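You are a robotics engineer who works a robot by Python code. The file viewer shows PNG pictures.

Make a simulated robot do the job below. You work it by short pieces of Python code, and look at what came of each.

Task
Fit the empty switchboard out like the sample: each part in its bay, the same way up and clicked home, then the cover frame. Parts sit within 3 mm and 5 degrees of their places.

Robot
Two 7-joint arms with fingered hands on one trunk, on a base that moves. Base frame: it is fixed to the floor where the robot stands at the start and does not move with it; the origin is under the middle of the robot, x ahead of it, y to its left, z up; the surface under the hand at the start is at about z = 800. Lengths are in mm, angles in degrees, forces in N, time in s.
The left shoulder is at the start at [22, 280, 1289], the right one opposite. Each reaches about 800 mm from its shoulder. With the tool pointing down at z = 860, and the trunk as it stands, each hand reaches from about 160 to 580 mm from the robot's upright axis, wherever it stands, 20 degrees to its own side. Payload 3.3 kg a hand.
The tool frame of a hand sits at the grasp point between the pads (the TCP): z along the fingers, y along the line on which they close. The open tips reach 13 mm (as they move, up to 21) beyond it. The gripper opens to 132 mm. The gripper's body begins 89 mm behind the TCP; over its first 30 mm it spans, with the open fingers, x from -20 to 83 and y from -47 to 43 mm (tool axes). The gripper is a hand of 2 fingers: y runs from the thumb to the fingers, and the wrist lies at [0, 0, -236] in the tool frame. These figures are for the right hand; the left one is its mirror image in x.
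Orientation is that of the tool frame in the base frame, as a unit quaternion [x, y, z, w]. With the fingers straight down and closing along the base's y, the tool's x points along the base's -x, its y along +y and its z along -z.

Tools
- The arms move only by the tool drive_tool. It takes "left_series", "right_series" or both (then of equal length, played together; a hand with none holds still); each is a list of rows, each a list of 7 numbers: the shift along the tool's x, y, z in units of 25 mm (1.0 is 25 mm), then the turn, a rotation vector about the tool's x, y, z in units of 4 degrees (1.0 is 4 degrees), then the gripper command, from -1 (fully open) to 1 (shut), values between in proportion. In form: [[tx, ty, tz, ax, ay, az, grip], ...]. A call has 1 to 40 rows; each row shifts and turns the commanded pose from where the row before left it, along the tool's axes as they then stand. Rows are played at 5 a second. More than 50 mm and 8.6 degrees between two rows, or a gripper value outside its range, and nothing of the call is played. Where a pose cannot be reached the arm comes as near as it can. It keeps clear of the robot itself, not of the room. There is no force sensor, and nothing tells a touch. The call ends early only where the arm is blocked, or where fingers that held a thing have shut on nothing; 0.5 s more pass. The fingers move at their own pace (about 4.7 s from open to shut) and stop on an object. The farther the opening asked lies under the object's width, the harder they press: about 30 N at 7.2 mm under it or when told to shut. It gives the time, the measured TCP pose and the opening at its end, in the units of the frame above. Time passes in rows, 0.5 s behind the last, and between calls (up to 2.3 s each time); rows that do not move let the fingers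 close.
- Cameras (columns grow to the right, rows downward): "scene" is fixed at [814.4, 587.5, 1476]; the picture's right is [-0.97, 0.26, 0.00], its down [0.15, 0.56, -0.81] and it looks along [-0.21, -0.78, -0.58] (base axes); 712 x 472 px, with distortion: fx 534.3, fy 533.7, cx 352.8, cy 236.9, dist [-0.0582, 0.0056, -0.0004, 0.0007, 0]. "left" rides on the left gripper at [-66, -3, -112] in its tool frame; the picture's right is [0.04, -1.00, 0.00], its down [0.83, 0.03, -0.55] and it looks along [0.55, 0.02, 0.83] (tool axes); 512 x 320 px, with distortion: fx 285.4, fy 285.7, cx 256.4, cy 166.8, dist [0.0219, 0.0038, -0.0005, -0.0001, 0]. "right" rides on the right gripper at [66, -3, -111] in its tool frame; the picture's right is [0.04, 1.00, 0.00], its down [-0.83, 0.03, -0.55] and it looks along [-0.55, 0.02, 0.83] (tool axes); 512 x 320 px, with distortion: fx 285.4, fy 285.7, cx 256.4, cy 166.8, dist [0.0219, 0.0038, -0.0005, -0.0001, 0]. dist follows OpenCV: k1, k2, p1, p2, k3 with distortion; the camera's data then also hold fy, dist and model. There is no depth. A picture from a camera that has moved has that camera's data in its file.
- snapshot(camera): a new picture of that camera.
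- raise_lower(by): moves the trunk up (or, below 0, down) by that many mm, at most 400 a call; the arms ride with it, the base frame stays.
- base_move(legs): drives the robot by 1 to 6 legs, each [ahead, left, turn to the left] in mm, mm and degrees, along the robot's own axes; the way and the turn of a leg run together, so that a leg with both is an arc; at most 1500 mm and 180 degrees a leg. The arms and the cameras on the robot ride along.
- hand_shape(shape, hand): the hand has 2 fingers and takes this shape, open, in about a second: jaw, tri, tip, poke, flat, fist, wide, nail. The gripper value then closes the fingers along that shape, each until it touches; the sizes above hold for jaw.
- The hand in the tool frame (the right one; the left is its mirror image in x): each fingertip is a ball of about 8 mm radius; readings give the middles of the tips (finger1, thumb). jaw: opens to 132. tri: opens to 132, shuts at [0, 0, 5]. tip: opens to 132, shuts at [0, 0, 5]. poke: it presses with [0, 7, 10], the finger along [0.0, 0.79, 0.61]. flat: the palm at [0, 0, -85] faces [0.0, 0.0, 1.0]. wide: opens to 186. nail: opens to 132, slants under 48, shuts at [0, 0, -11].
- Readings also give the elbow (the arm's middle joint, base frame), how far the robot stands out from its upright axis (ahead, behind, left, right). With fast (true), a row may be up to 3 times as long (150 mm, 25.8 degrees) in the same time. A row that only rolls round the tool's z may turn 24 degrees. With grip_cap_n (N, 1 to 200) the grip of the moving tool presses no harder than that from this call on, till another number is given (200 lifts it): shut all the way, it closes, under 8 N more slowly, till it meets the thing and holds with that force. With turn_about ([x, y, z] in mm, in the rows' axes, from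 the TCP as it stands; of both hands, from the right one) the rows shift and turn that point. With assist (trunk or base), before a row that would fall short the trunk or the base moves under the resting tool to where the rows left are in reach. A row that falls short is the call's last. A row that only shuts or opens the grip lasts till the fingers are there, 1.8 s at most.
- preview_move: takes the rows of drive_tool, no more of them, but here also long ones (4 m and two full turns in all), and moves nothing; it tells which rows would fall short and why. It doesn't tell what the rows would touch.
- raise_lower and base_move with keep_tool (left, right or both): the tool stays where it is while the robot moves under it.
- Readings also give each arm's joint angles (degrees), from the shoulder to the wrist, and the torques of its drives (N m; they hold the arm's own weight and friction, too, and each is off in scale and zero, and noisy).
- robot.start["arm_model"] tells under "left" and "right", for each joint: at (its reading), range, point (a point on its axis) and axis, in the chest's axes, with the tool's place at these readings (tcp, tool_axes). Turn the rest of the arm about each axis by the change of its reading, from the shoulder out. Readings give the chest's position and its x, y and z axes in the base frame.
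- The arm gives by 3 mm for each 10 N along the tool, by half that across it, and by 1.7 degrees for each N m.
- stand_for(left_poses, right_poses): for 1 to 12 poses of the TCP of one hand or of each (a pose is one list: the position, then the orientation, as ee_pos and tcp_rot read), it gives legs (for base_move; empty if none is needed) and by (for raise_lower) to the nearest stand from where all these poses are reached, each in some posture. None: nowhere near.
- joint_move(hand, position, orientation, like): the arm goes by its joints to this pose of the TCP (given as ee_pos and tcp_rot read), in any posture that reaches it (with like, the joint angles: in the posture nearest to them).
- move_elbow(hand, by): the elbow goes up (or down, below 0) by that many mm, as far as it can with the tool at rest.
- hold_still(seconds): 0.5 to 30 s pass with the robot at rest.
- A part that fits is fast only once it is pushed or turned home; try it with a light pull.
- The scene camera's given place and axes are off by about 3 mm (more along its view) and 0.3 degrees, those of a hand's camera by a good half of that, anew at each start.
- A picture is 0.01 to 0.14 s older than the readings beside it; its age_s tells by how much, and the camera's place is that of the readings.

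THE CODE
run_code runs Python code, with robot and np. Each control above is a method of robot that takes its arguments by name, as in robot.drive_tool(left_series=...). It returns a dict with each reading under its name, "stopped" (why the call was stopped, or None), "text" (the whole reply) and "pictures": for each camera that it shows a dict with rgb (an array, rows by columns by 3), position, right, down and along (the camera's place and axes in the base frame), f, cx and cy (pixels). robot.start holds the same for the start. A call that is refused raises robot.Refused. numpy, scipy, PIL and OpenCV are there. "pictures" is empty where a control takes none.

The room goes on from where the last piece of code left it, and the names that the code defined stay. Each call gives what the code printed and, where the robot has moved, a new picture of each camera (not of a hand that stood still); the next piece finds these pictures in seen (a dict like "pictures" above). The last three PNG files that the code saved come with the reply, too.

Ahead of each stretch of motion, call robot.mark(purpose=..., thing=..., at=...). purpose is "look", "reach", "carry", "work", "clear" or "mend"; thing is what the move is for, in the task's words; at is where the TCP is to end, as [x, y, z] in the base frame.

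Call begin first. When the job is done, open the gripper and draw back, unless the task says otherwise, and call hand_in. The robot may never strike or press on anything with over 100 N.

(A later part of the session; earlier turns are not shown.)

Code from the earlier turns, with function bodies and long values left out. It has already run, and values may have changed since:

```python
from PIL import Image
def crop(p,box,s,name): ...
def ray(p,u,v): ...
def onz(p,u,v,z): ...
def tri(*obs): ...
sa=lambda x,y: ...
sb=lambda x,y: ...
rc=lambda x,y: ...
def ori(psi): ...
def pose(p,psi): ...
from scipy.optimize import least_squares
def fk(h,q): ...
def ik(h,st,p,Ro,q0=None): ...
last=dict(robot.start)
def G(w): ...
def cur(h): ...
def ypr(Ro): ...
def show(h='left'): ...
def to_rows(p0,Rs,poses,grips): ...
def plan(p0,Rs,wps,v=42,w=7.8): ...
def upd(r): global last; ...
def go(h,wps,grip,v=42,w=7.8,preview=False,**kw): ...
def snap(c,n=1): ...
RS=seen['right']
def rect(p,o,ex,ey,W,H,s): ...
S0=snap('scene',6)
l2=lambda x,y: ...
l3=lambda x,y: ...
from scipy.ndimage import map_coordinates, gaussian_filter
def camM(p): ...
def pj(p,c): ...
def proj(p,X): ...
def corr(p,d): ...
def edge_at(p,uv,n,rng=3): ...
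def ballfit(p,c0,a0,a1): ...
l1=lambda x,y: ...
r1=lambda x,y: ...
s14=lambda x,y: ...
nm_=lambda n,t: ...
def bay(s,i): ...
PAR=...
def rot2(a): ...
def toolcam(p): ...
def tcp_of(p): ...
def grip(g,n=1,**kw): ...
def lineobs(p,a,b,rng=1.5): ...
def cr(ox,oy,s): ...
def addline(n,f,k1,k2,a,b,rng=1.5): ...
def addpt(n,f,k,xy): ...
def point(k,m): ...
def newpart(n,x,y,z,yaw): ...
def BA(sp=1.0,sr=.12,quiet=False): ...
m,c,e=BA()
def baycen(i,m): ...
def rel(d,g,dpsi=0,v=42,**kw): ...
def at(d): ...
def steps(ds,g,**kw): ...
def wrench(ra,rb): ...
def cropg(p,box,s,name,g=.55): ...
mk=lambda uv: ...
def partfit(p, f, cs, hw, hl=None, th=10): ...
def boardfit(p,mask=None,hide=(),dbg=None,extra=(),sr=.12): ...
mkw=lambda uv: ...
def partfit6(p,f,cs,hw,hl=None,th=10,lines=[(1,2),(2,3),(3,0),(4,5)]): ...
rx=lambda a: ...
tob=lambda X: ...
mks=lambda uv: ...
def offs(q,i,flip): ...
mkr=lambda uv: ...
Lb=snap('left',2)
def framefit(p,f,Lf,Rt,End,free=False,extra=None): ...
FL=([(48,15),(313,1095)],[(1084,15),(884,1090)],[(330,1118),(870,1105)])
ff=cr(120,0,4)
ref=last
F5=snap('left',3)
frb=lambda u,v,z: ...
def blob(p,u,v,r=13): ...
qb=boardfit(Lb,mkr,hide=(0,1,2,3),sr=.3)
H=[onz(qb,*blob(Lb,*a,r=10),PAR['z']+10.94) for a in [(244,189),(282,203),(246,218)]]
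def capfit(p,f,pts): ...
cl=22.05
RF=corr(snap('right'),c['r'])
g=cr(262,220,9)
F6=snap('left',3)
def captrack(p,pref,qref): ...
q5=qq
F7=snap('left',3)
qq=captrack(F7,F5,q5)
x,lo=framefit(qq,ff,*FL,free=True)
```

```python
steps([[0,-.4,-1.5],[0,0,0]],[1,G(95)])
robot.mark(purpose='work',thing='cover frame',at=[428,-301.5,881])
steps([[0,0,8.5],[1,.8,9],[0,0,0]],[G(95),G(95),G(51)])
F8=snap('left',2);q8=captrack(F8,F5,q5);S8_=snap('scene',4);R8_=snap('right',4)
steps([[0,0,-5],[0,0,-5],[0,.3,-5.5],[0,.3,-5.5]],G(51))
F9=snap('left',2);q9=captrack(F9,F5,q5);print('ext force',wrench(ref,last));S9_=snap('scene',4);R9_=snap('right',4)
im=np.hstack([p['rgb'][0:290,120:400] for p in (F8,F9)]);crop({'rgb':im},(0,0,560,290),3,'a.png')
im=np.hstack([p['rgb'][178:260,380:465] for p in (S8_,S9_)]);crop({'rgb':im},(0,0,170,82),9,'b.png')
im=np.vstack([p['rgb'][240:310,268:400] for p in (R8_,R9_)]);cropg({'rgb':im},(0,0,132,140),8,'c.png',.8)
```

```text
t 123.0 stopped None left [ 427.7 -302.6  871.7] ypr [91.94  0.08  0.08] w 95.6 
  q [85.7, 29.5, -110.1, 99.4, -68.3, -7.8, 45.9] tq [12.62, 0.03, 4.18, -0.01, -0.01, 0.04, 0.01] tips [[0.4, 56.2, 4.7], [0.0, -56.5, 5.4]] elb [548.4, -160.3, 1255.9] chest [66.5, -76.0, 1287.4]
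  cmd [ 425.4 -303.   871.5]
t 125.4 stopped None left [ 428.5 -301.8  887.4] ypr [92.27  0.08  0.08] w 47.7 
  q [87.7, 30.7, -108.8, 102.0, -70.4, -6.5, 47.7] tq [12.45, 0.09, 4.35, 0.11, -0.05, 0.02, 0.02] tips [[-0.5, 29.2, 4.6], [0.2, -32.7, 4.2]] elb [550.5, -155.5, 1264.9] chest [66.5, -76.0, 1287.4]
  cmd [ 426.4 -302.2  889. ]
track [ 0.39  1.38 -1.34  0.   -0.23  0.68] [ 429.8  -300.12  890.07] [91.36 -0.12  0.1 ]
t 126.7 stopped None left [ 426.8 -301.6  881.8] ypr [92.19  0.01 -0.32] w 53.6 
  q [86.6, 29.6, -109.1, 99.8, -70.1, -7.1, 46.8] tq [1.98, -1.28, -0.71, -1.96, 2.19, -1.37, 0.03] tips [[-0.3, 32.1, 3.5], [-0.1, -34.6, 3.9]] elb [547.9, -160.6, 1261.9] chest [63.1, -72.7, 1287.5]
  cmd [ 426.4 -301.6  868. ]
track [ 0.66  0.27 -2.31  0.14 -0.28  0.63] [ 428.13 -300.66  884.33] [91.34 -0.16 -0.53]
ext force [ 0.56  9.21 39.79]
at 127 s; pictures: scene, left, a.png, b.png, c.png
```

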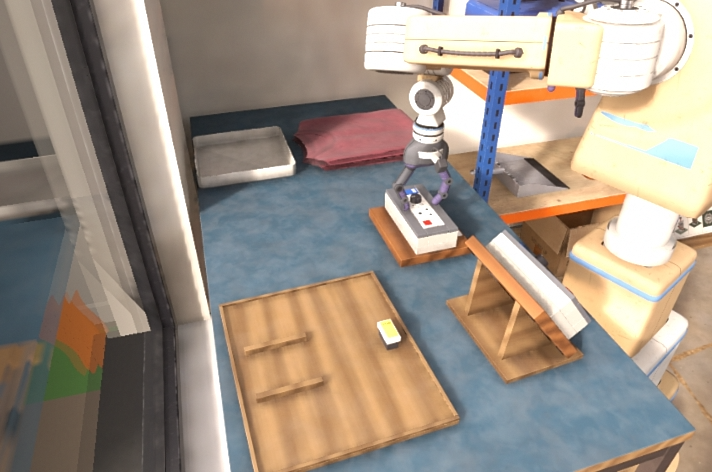

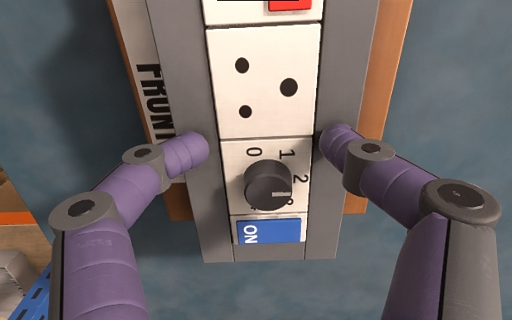

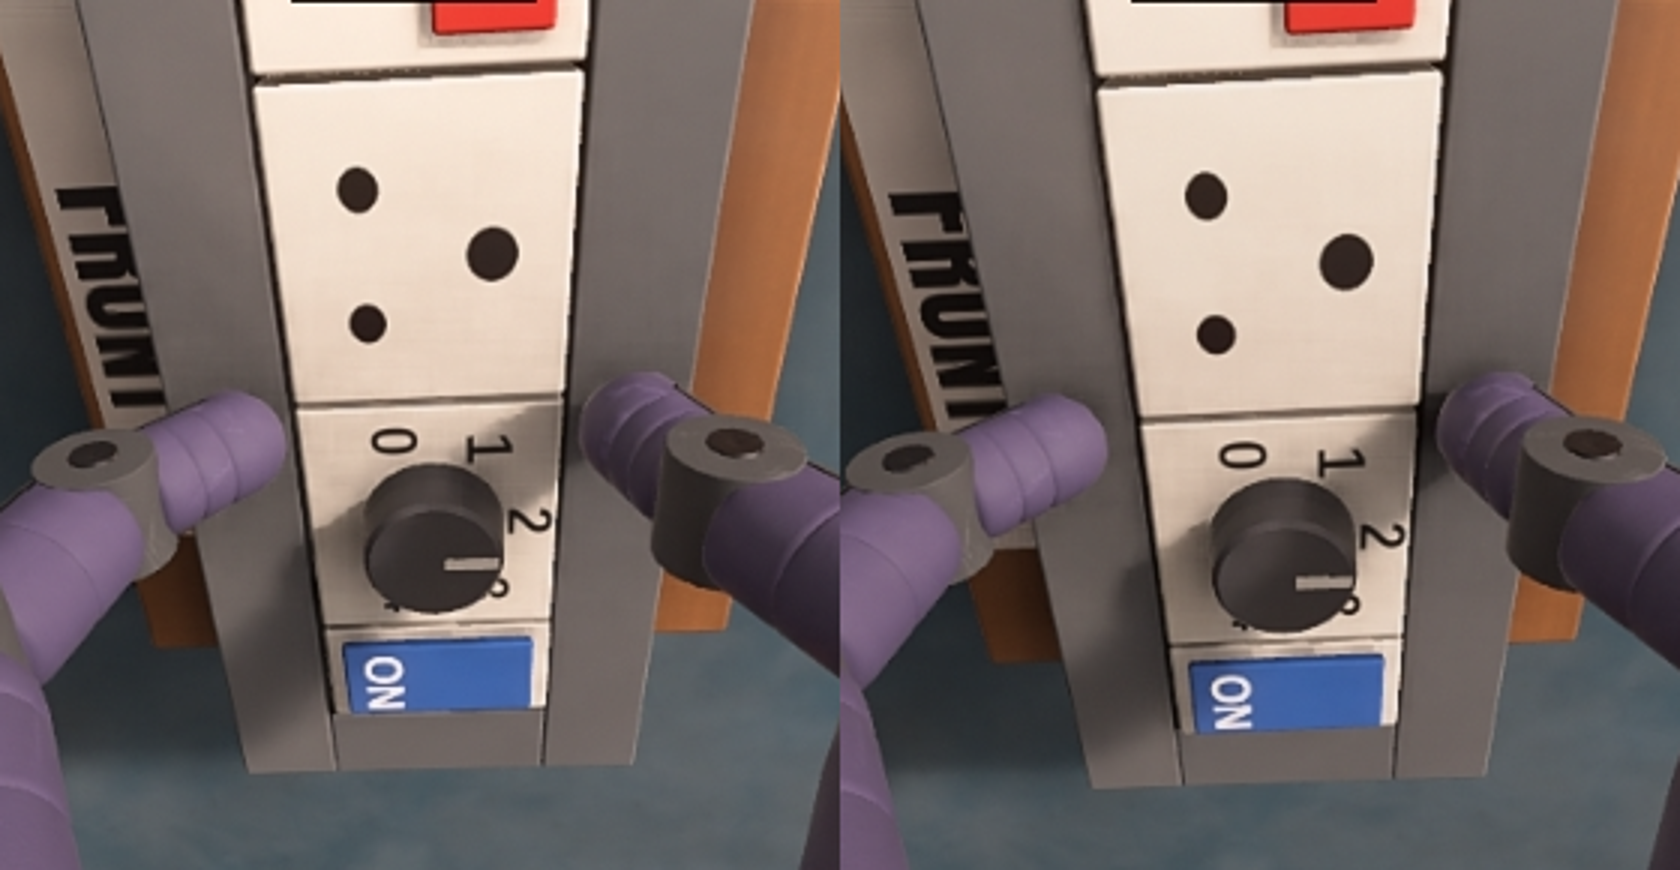

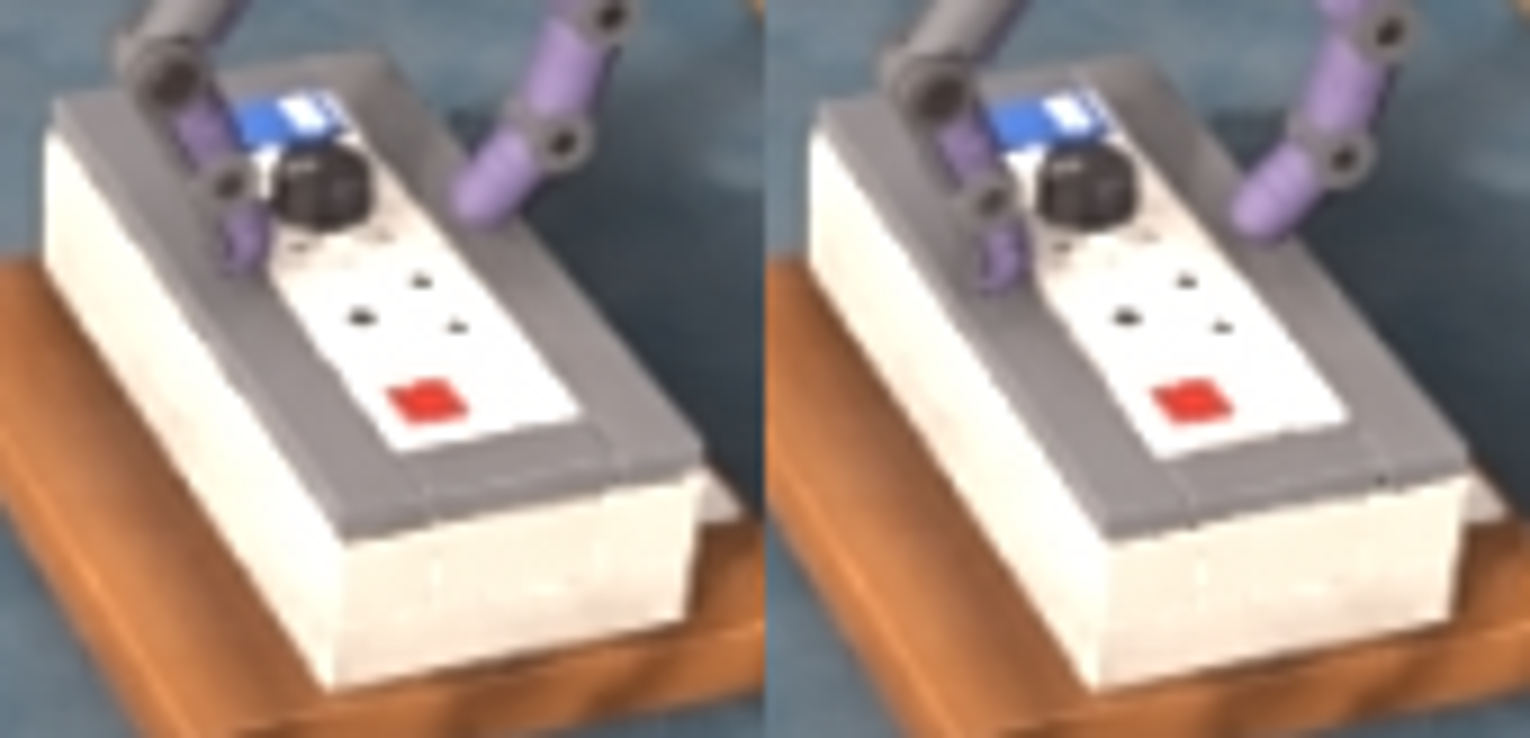

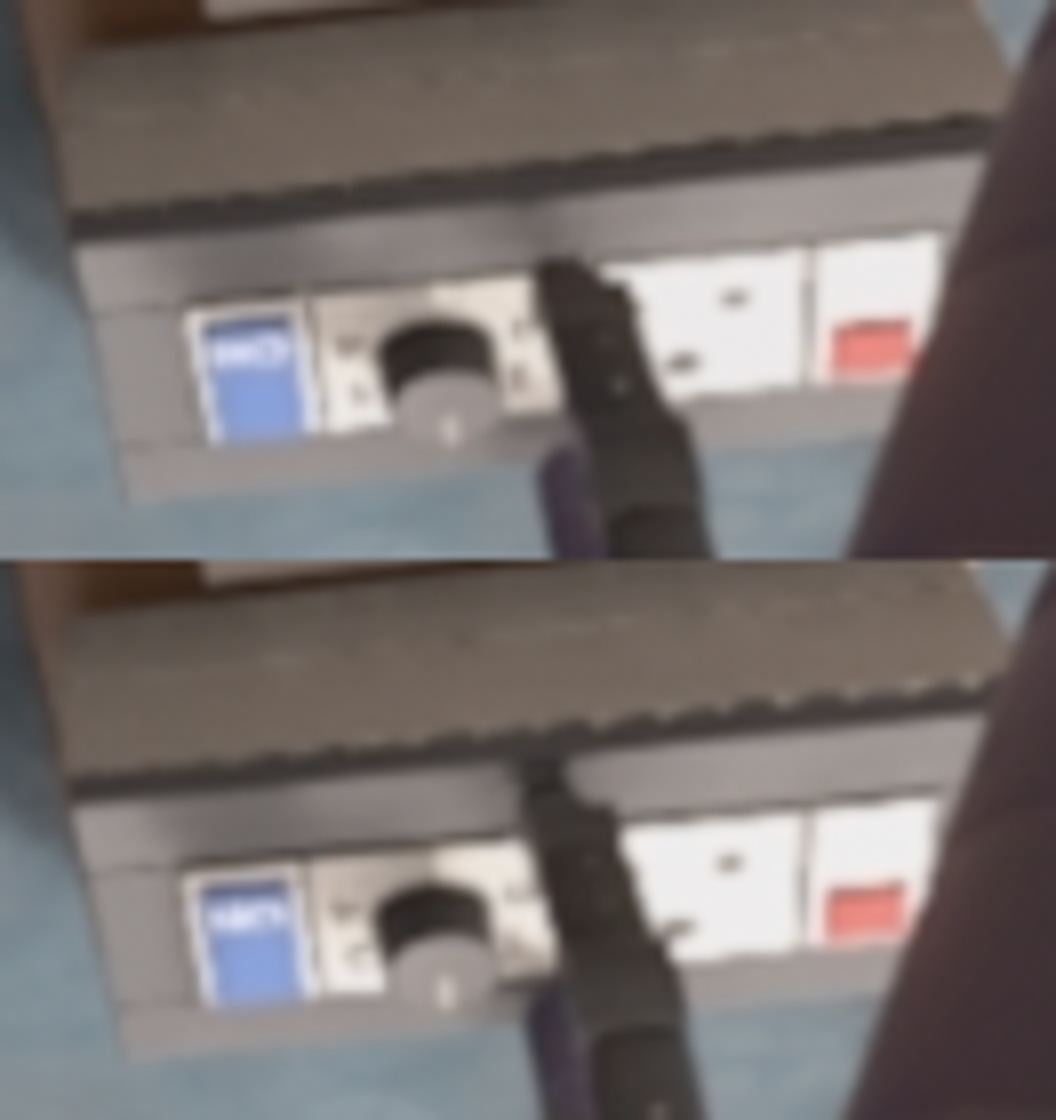

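```python
def frameauto(q,z=8):
    e=lambda a,b:[tuple(proj(q,frb(*a,z))[0]),tuple(proj(q,frb(*b,z))[0])]
    a,b=PAR['a'],PAR['b']
    x,lo=framefit(q,lambda u,v:(u,v),e((-a,55),(-a,12)),e((a,55),(a,12)),e((-a+3,-b),(a-3,-b)))
    print('frame top centre',tob(tcp_of(q)[0]+x[:3]),'yaw',ypr(tcp_of(q)[1])[0]+x[3]-90)
frameauto(q8,9);frameauto(q9,8)
robot.mark(purpose='work',thing='cover frame',at=[427,-302,873])
steps([[0,-.3,8.5],[0,-.3,9],[0,0,0],[0,0,-6.5],[0,0,-6.5],[0,0,0]],[G(51),G(51),G(96),G(96),G(96),1],grip_cap_n=12)
La=snap('left',2);qa=captrack(La,F5,q5);print('ext force',wrench(ref,last));frameauto(qa);Sa=snap('scene',4)
steps([[0,0,2],[0,0,2]],1)
Lc=snap('left',2);qc=captrack(Lc,F5,q5);print('ext force',wrench(ref,last));frameauto(qc);Sb=snap('scene',4)
im=np.hstack([p['rgb'][0:290,120:400] for p in (La,Lc)]);crop({'rgb':im},(0,0,560,290),3,'a.png')
im=np.hstack([p['rgb'][178:260,380:465] for p in (Sa,Sb)]);crop({'rgb':im},(0,0,170,82),9,'b.png')
```

```text
frame rel. TCP [  0.55  -0.16 -17.97  -0.29   0.07   0.01] res [-0.24  0.29  0.21 -0.26 -0.03  0.03]
frame top centre [-0.12 -0.12  9.52] yaw 1.0651813749073398
frame rel. TCP [  2.44   0.88 -13.38  -0.23   0.06  -0.  ] res [-0.19  0.23  0.19 -0.24  0.01 -0.01]
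frame top centre [0.13 0.38 8.36] yaw 1.1121378902275296
t 130.2 stopped None left [ 427.7 -301.2  871.6] ypr [92.11  0.08  0.24] w 80.9 
  q [86.3, 29.6, -110.9, 99.7, -67.7, -7.5, 46.6] tq [13.0, -0.2, 4.26, 0.1, -0.18, -0.06, 0.07] tips [[0.0, 46.6, 5.5], [0.0, -52.3, 4.9]] elb [549.4, -156.5, 1256.0] chest [66.7, -76.6, 1287.9]
  cmd [ 426.4 -302.2  872.5]
track [ 0.55  2.36 -1.17  0.05 -0.28  0.53] [ 428.91 -301.35  873.53] [91.39 -0.17  0.13]
ext force [-0.62 -0.39 -0.88]
frame rel. TCP [ 1.65  1.51 -2.52 -0.24  0.07  0.05] res [-0.23  0.28  0.15 -0.18 -0.11  0.11]
frame top centre [0.11 0.32 8.42] yaw 1.1526699854289006
t 130.8 stopped None left [ 427.4 -299.9  874. ] ypr [92.11  0.08  0.24] w 80.4 
  q [86.5, 29.7, -110.8, 100.2, -68.0, -7.5, 46.8] tq [15.1, 0.88, 5.31, 0.53, -0.63, 0.3, 0.06] tips [[0.3, 48.0, 5.6], [-0.7, -51.2, 4.6]] elb [549.9, -159.2, 1259.2] chest [67.7, -76.2, 1286.4]
  cmd [ 426.4 -302.2  876.5]
track [-0.27  0.74 -1.14  0.12 -0.28  0.62] [ 429.14 -301.13  874.76] [91.4  -0.21  0.12]
ext force [-0.79 -2.51 -9.32]
frame rel. TCP [ 1.48  1.39 -3.75 -0.18  0.08  0.09] res [-0.28  0.34  0.14 -0.17 -0.2   0.2 ]
frame top centre [0.17 0.42 8.43] yaw 1.2168423754573325
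at 131 s; pictures: scene, left, a.png, b.png
```

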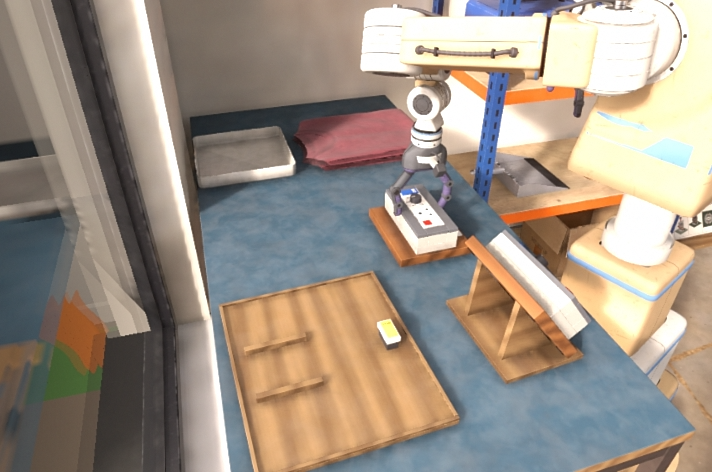

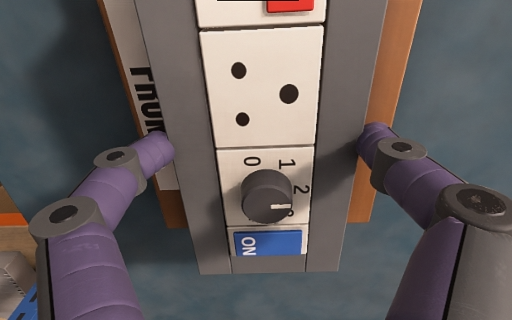

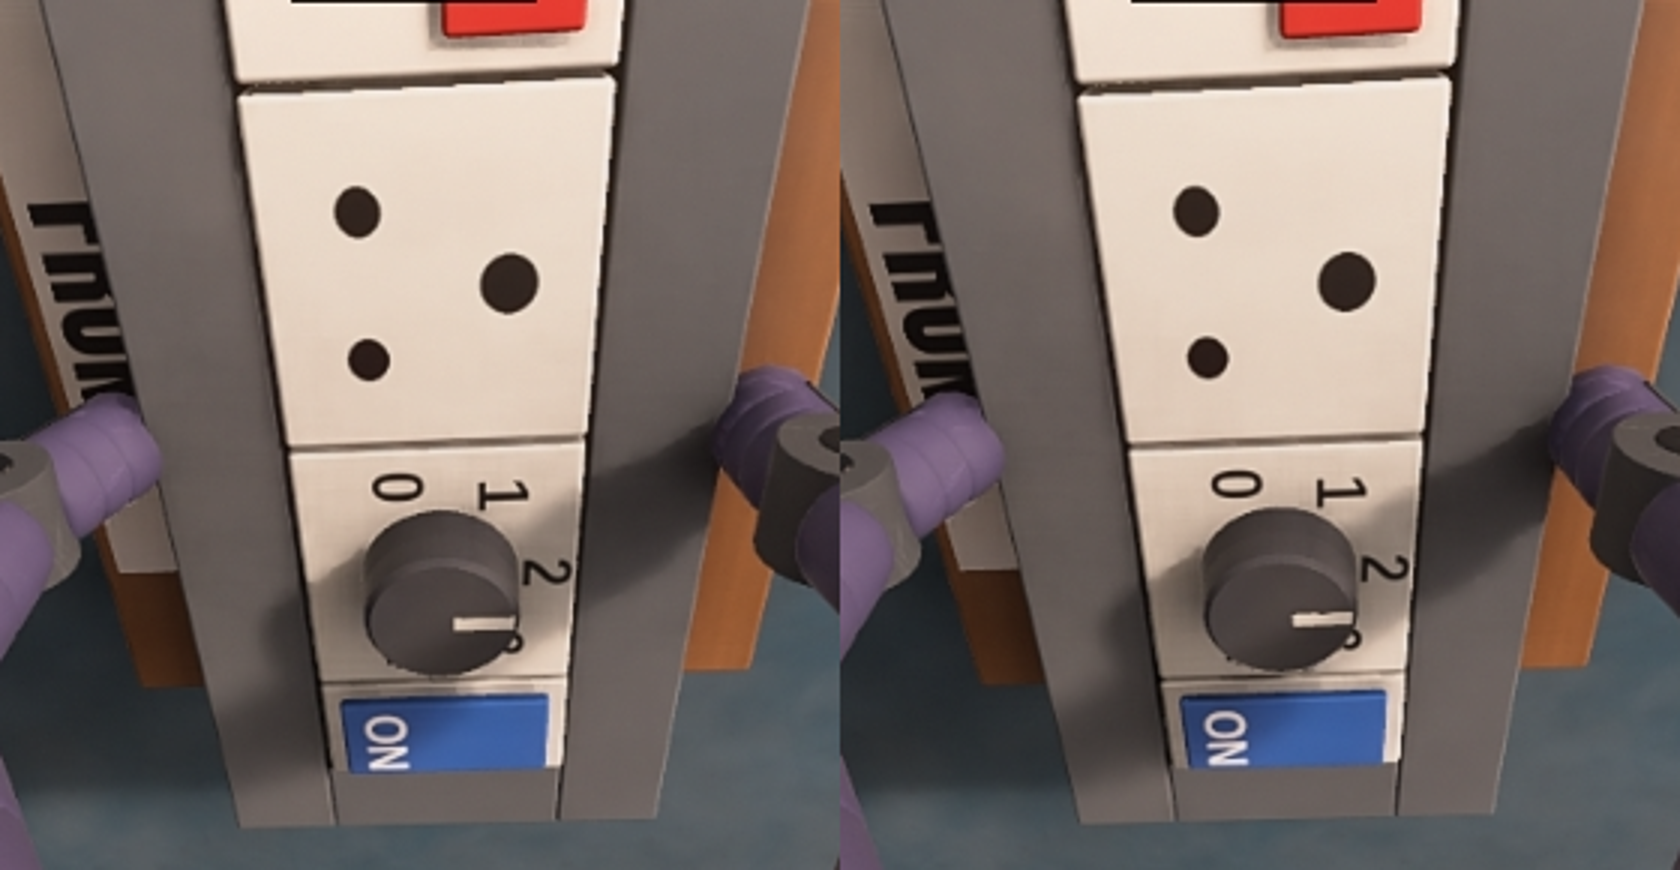

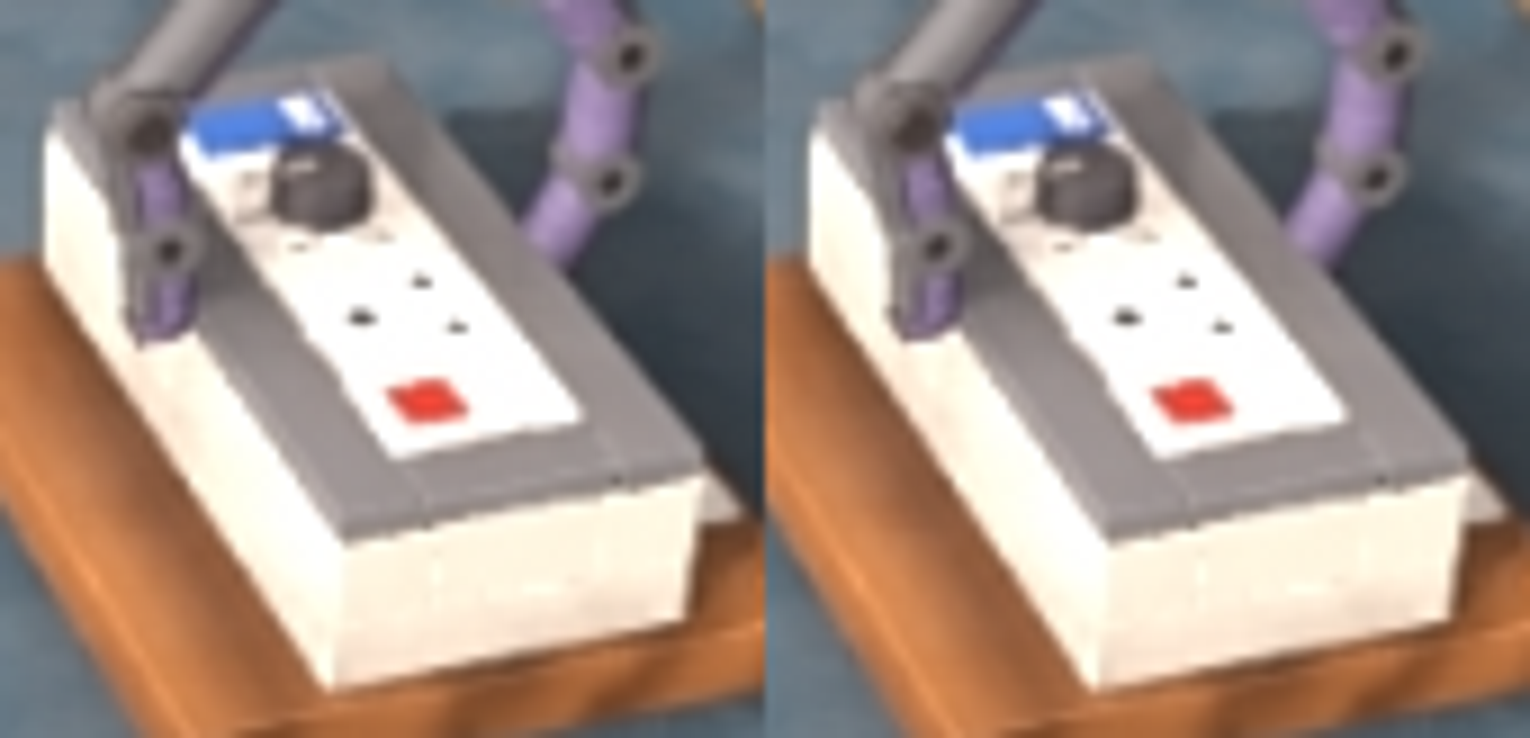

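```python
robot.mark(purpose='clear',thing='cover frame',at=[426,-275,1000])
steps([[0,0,-3],[0,0,0]],[1,G(97)])
go('left',[([426.4,-301,915],92.1),([426,-275,1000],92.1)],-1)
E=snap('left',3);SE=snap('scene',4)
qe=corr(E,c['l'])
A_=rect(qe,frb(0,0,10),np.r_[rot2(PAR['yaw'])@[0,-1],0],np.r_[rot2(PAR['yaw'])@[-1,0],0],220,110,5)
a1=np.array([363.9,-80.1,950.7]);b1=np.array([310.4,-80.1,875.9]);c1=np.array([346,102.1,951.3])
B_=rect(RS,(b1+c1)/2,(a1-c1)/np.linalg.norm(a1-c1),(b1-a1)/np.linalg.norm(b1-a1),220,110,5)
Image.fromarray(np.vstack([B_,A_])).save('a.png')
Image.fromarray(np.clip(np.abs(SE['rgb'].astype(int)-S0['rgb']).sum(2)*1.5,0,255).astype(np.uint8)).resize((1424,944)).save('b.png')
```

```text
t 132.2 stopped None left [ 427.9 -299.5  873.6] ypr [92.11  0.08  0.24] w 98.8 
  q [86.4, 29.8, -110.8, 100.0, -67.9, -7.5, 46.6] tq [12.16, -0.36, 4.36, 0.14, -0.03, 0.02, 0.01] tips [[-0.1, 57.2, 6.3], [-0.7, -56.6, 4.8]] elb [549.5, -163.1, 1260.6] chest [67.2, -74.9, 1287.2]
  cmd [ 426.4 -302.2  873.5]
t 133.4 stopped None left [ 426.4 -274.4  999. ] ypr [92.11  0.16  0.17] w 132.2 
  q [111.0, 34.5, -114.1, 120.0, -71.0, 8.4, 60.6] tq [11.61, -1.4, 4.29, -1.26, -0.09, 0.07, -0.03] tips [[0.0, 74.8, 5.0], [0.1, -75.1, 4.5]] elb [557.9, -131.2, 1366.8] chest [66.6, -75.3, 1287.4]
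at 133 s; pictures: scene, left, a.png, b.png
```

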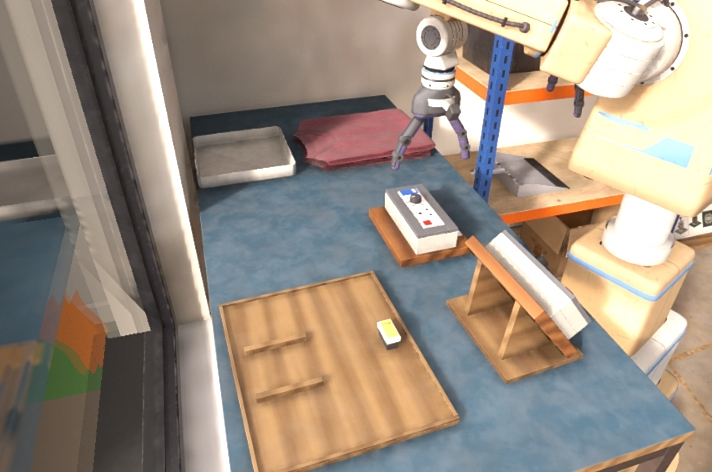

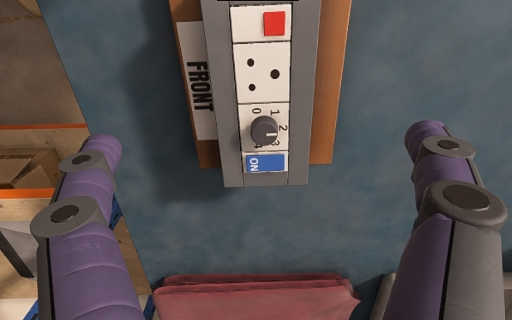

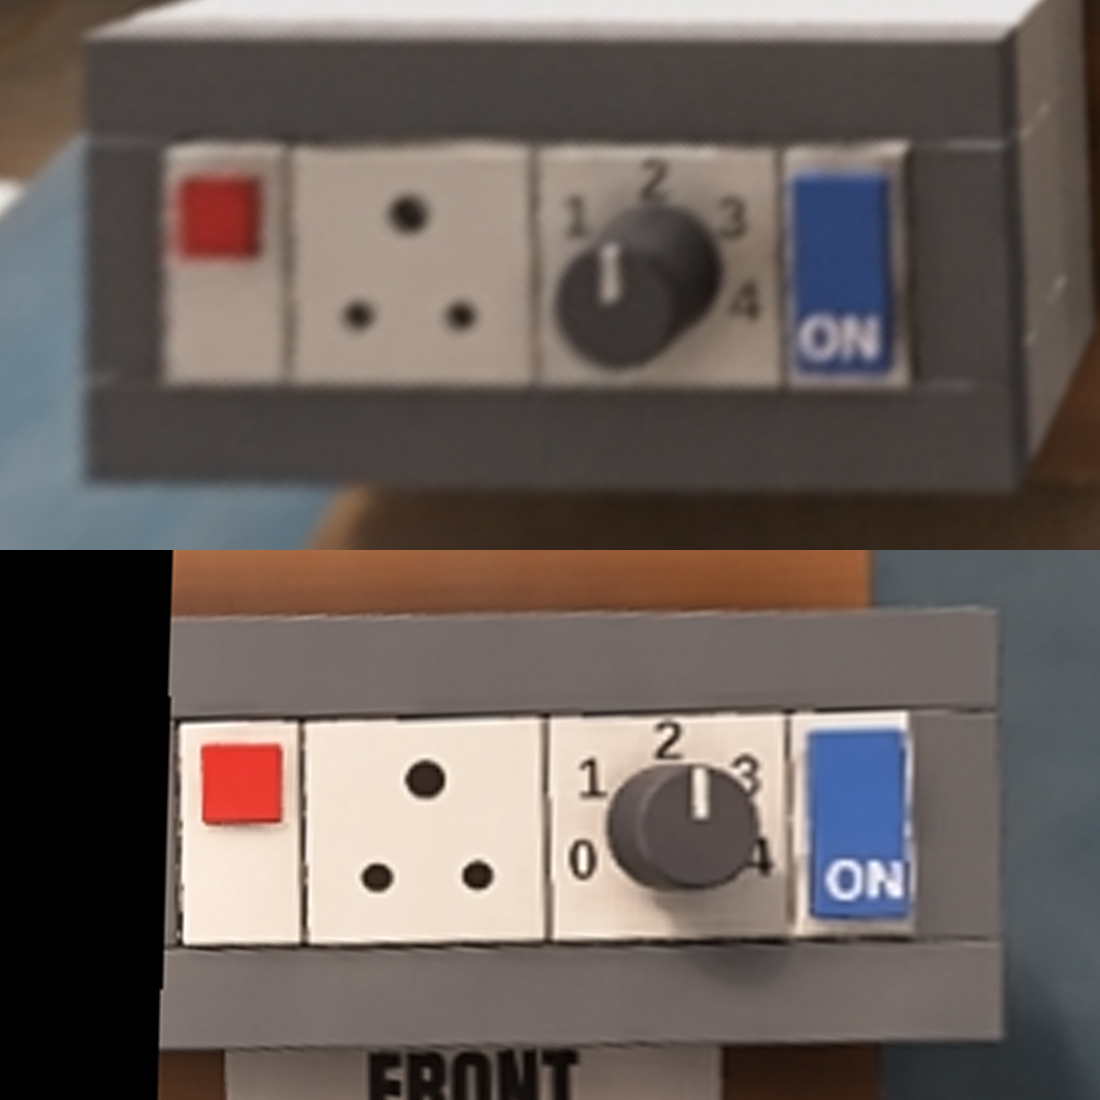

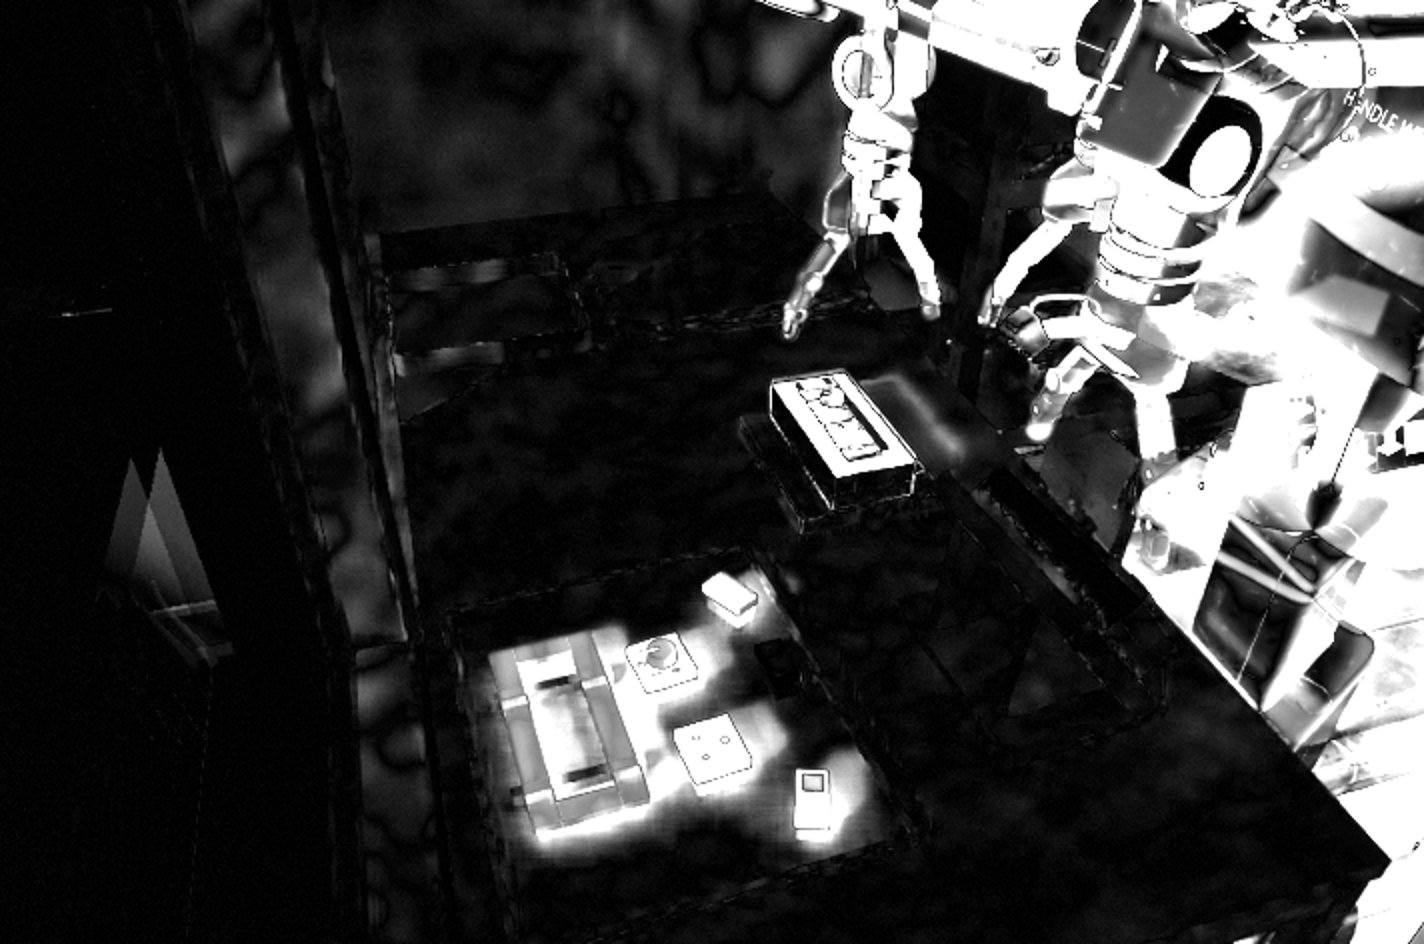

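Request:
hand_in()

```text
Handed in.
```

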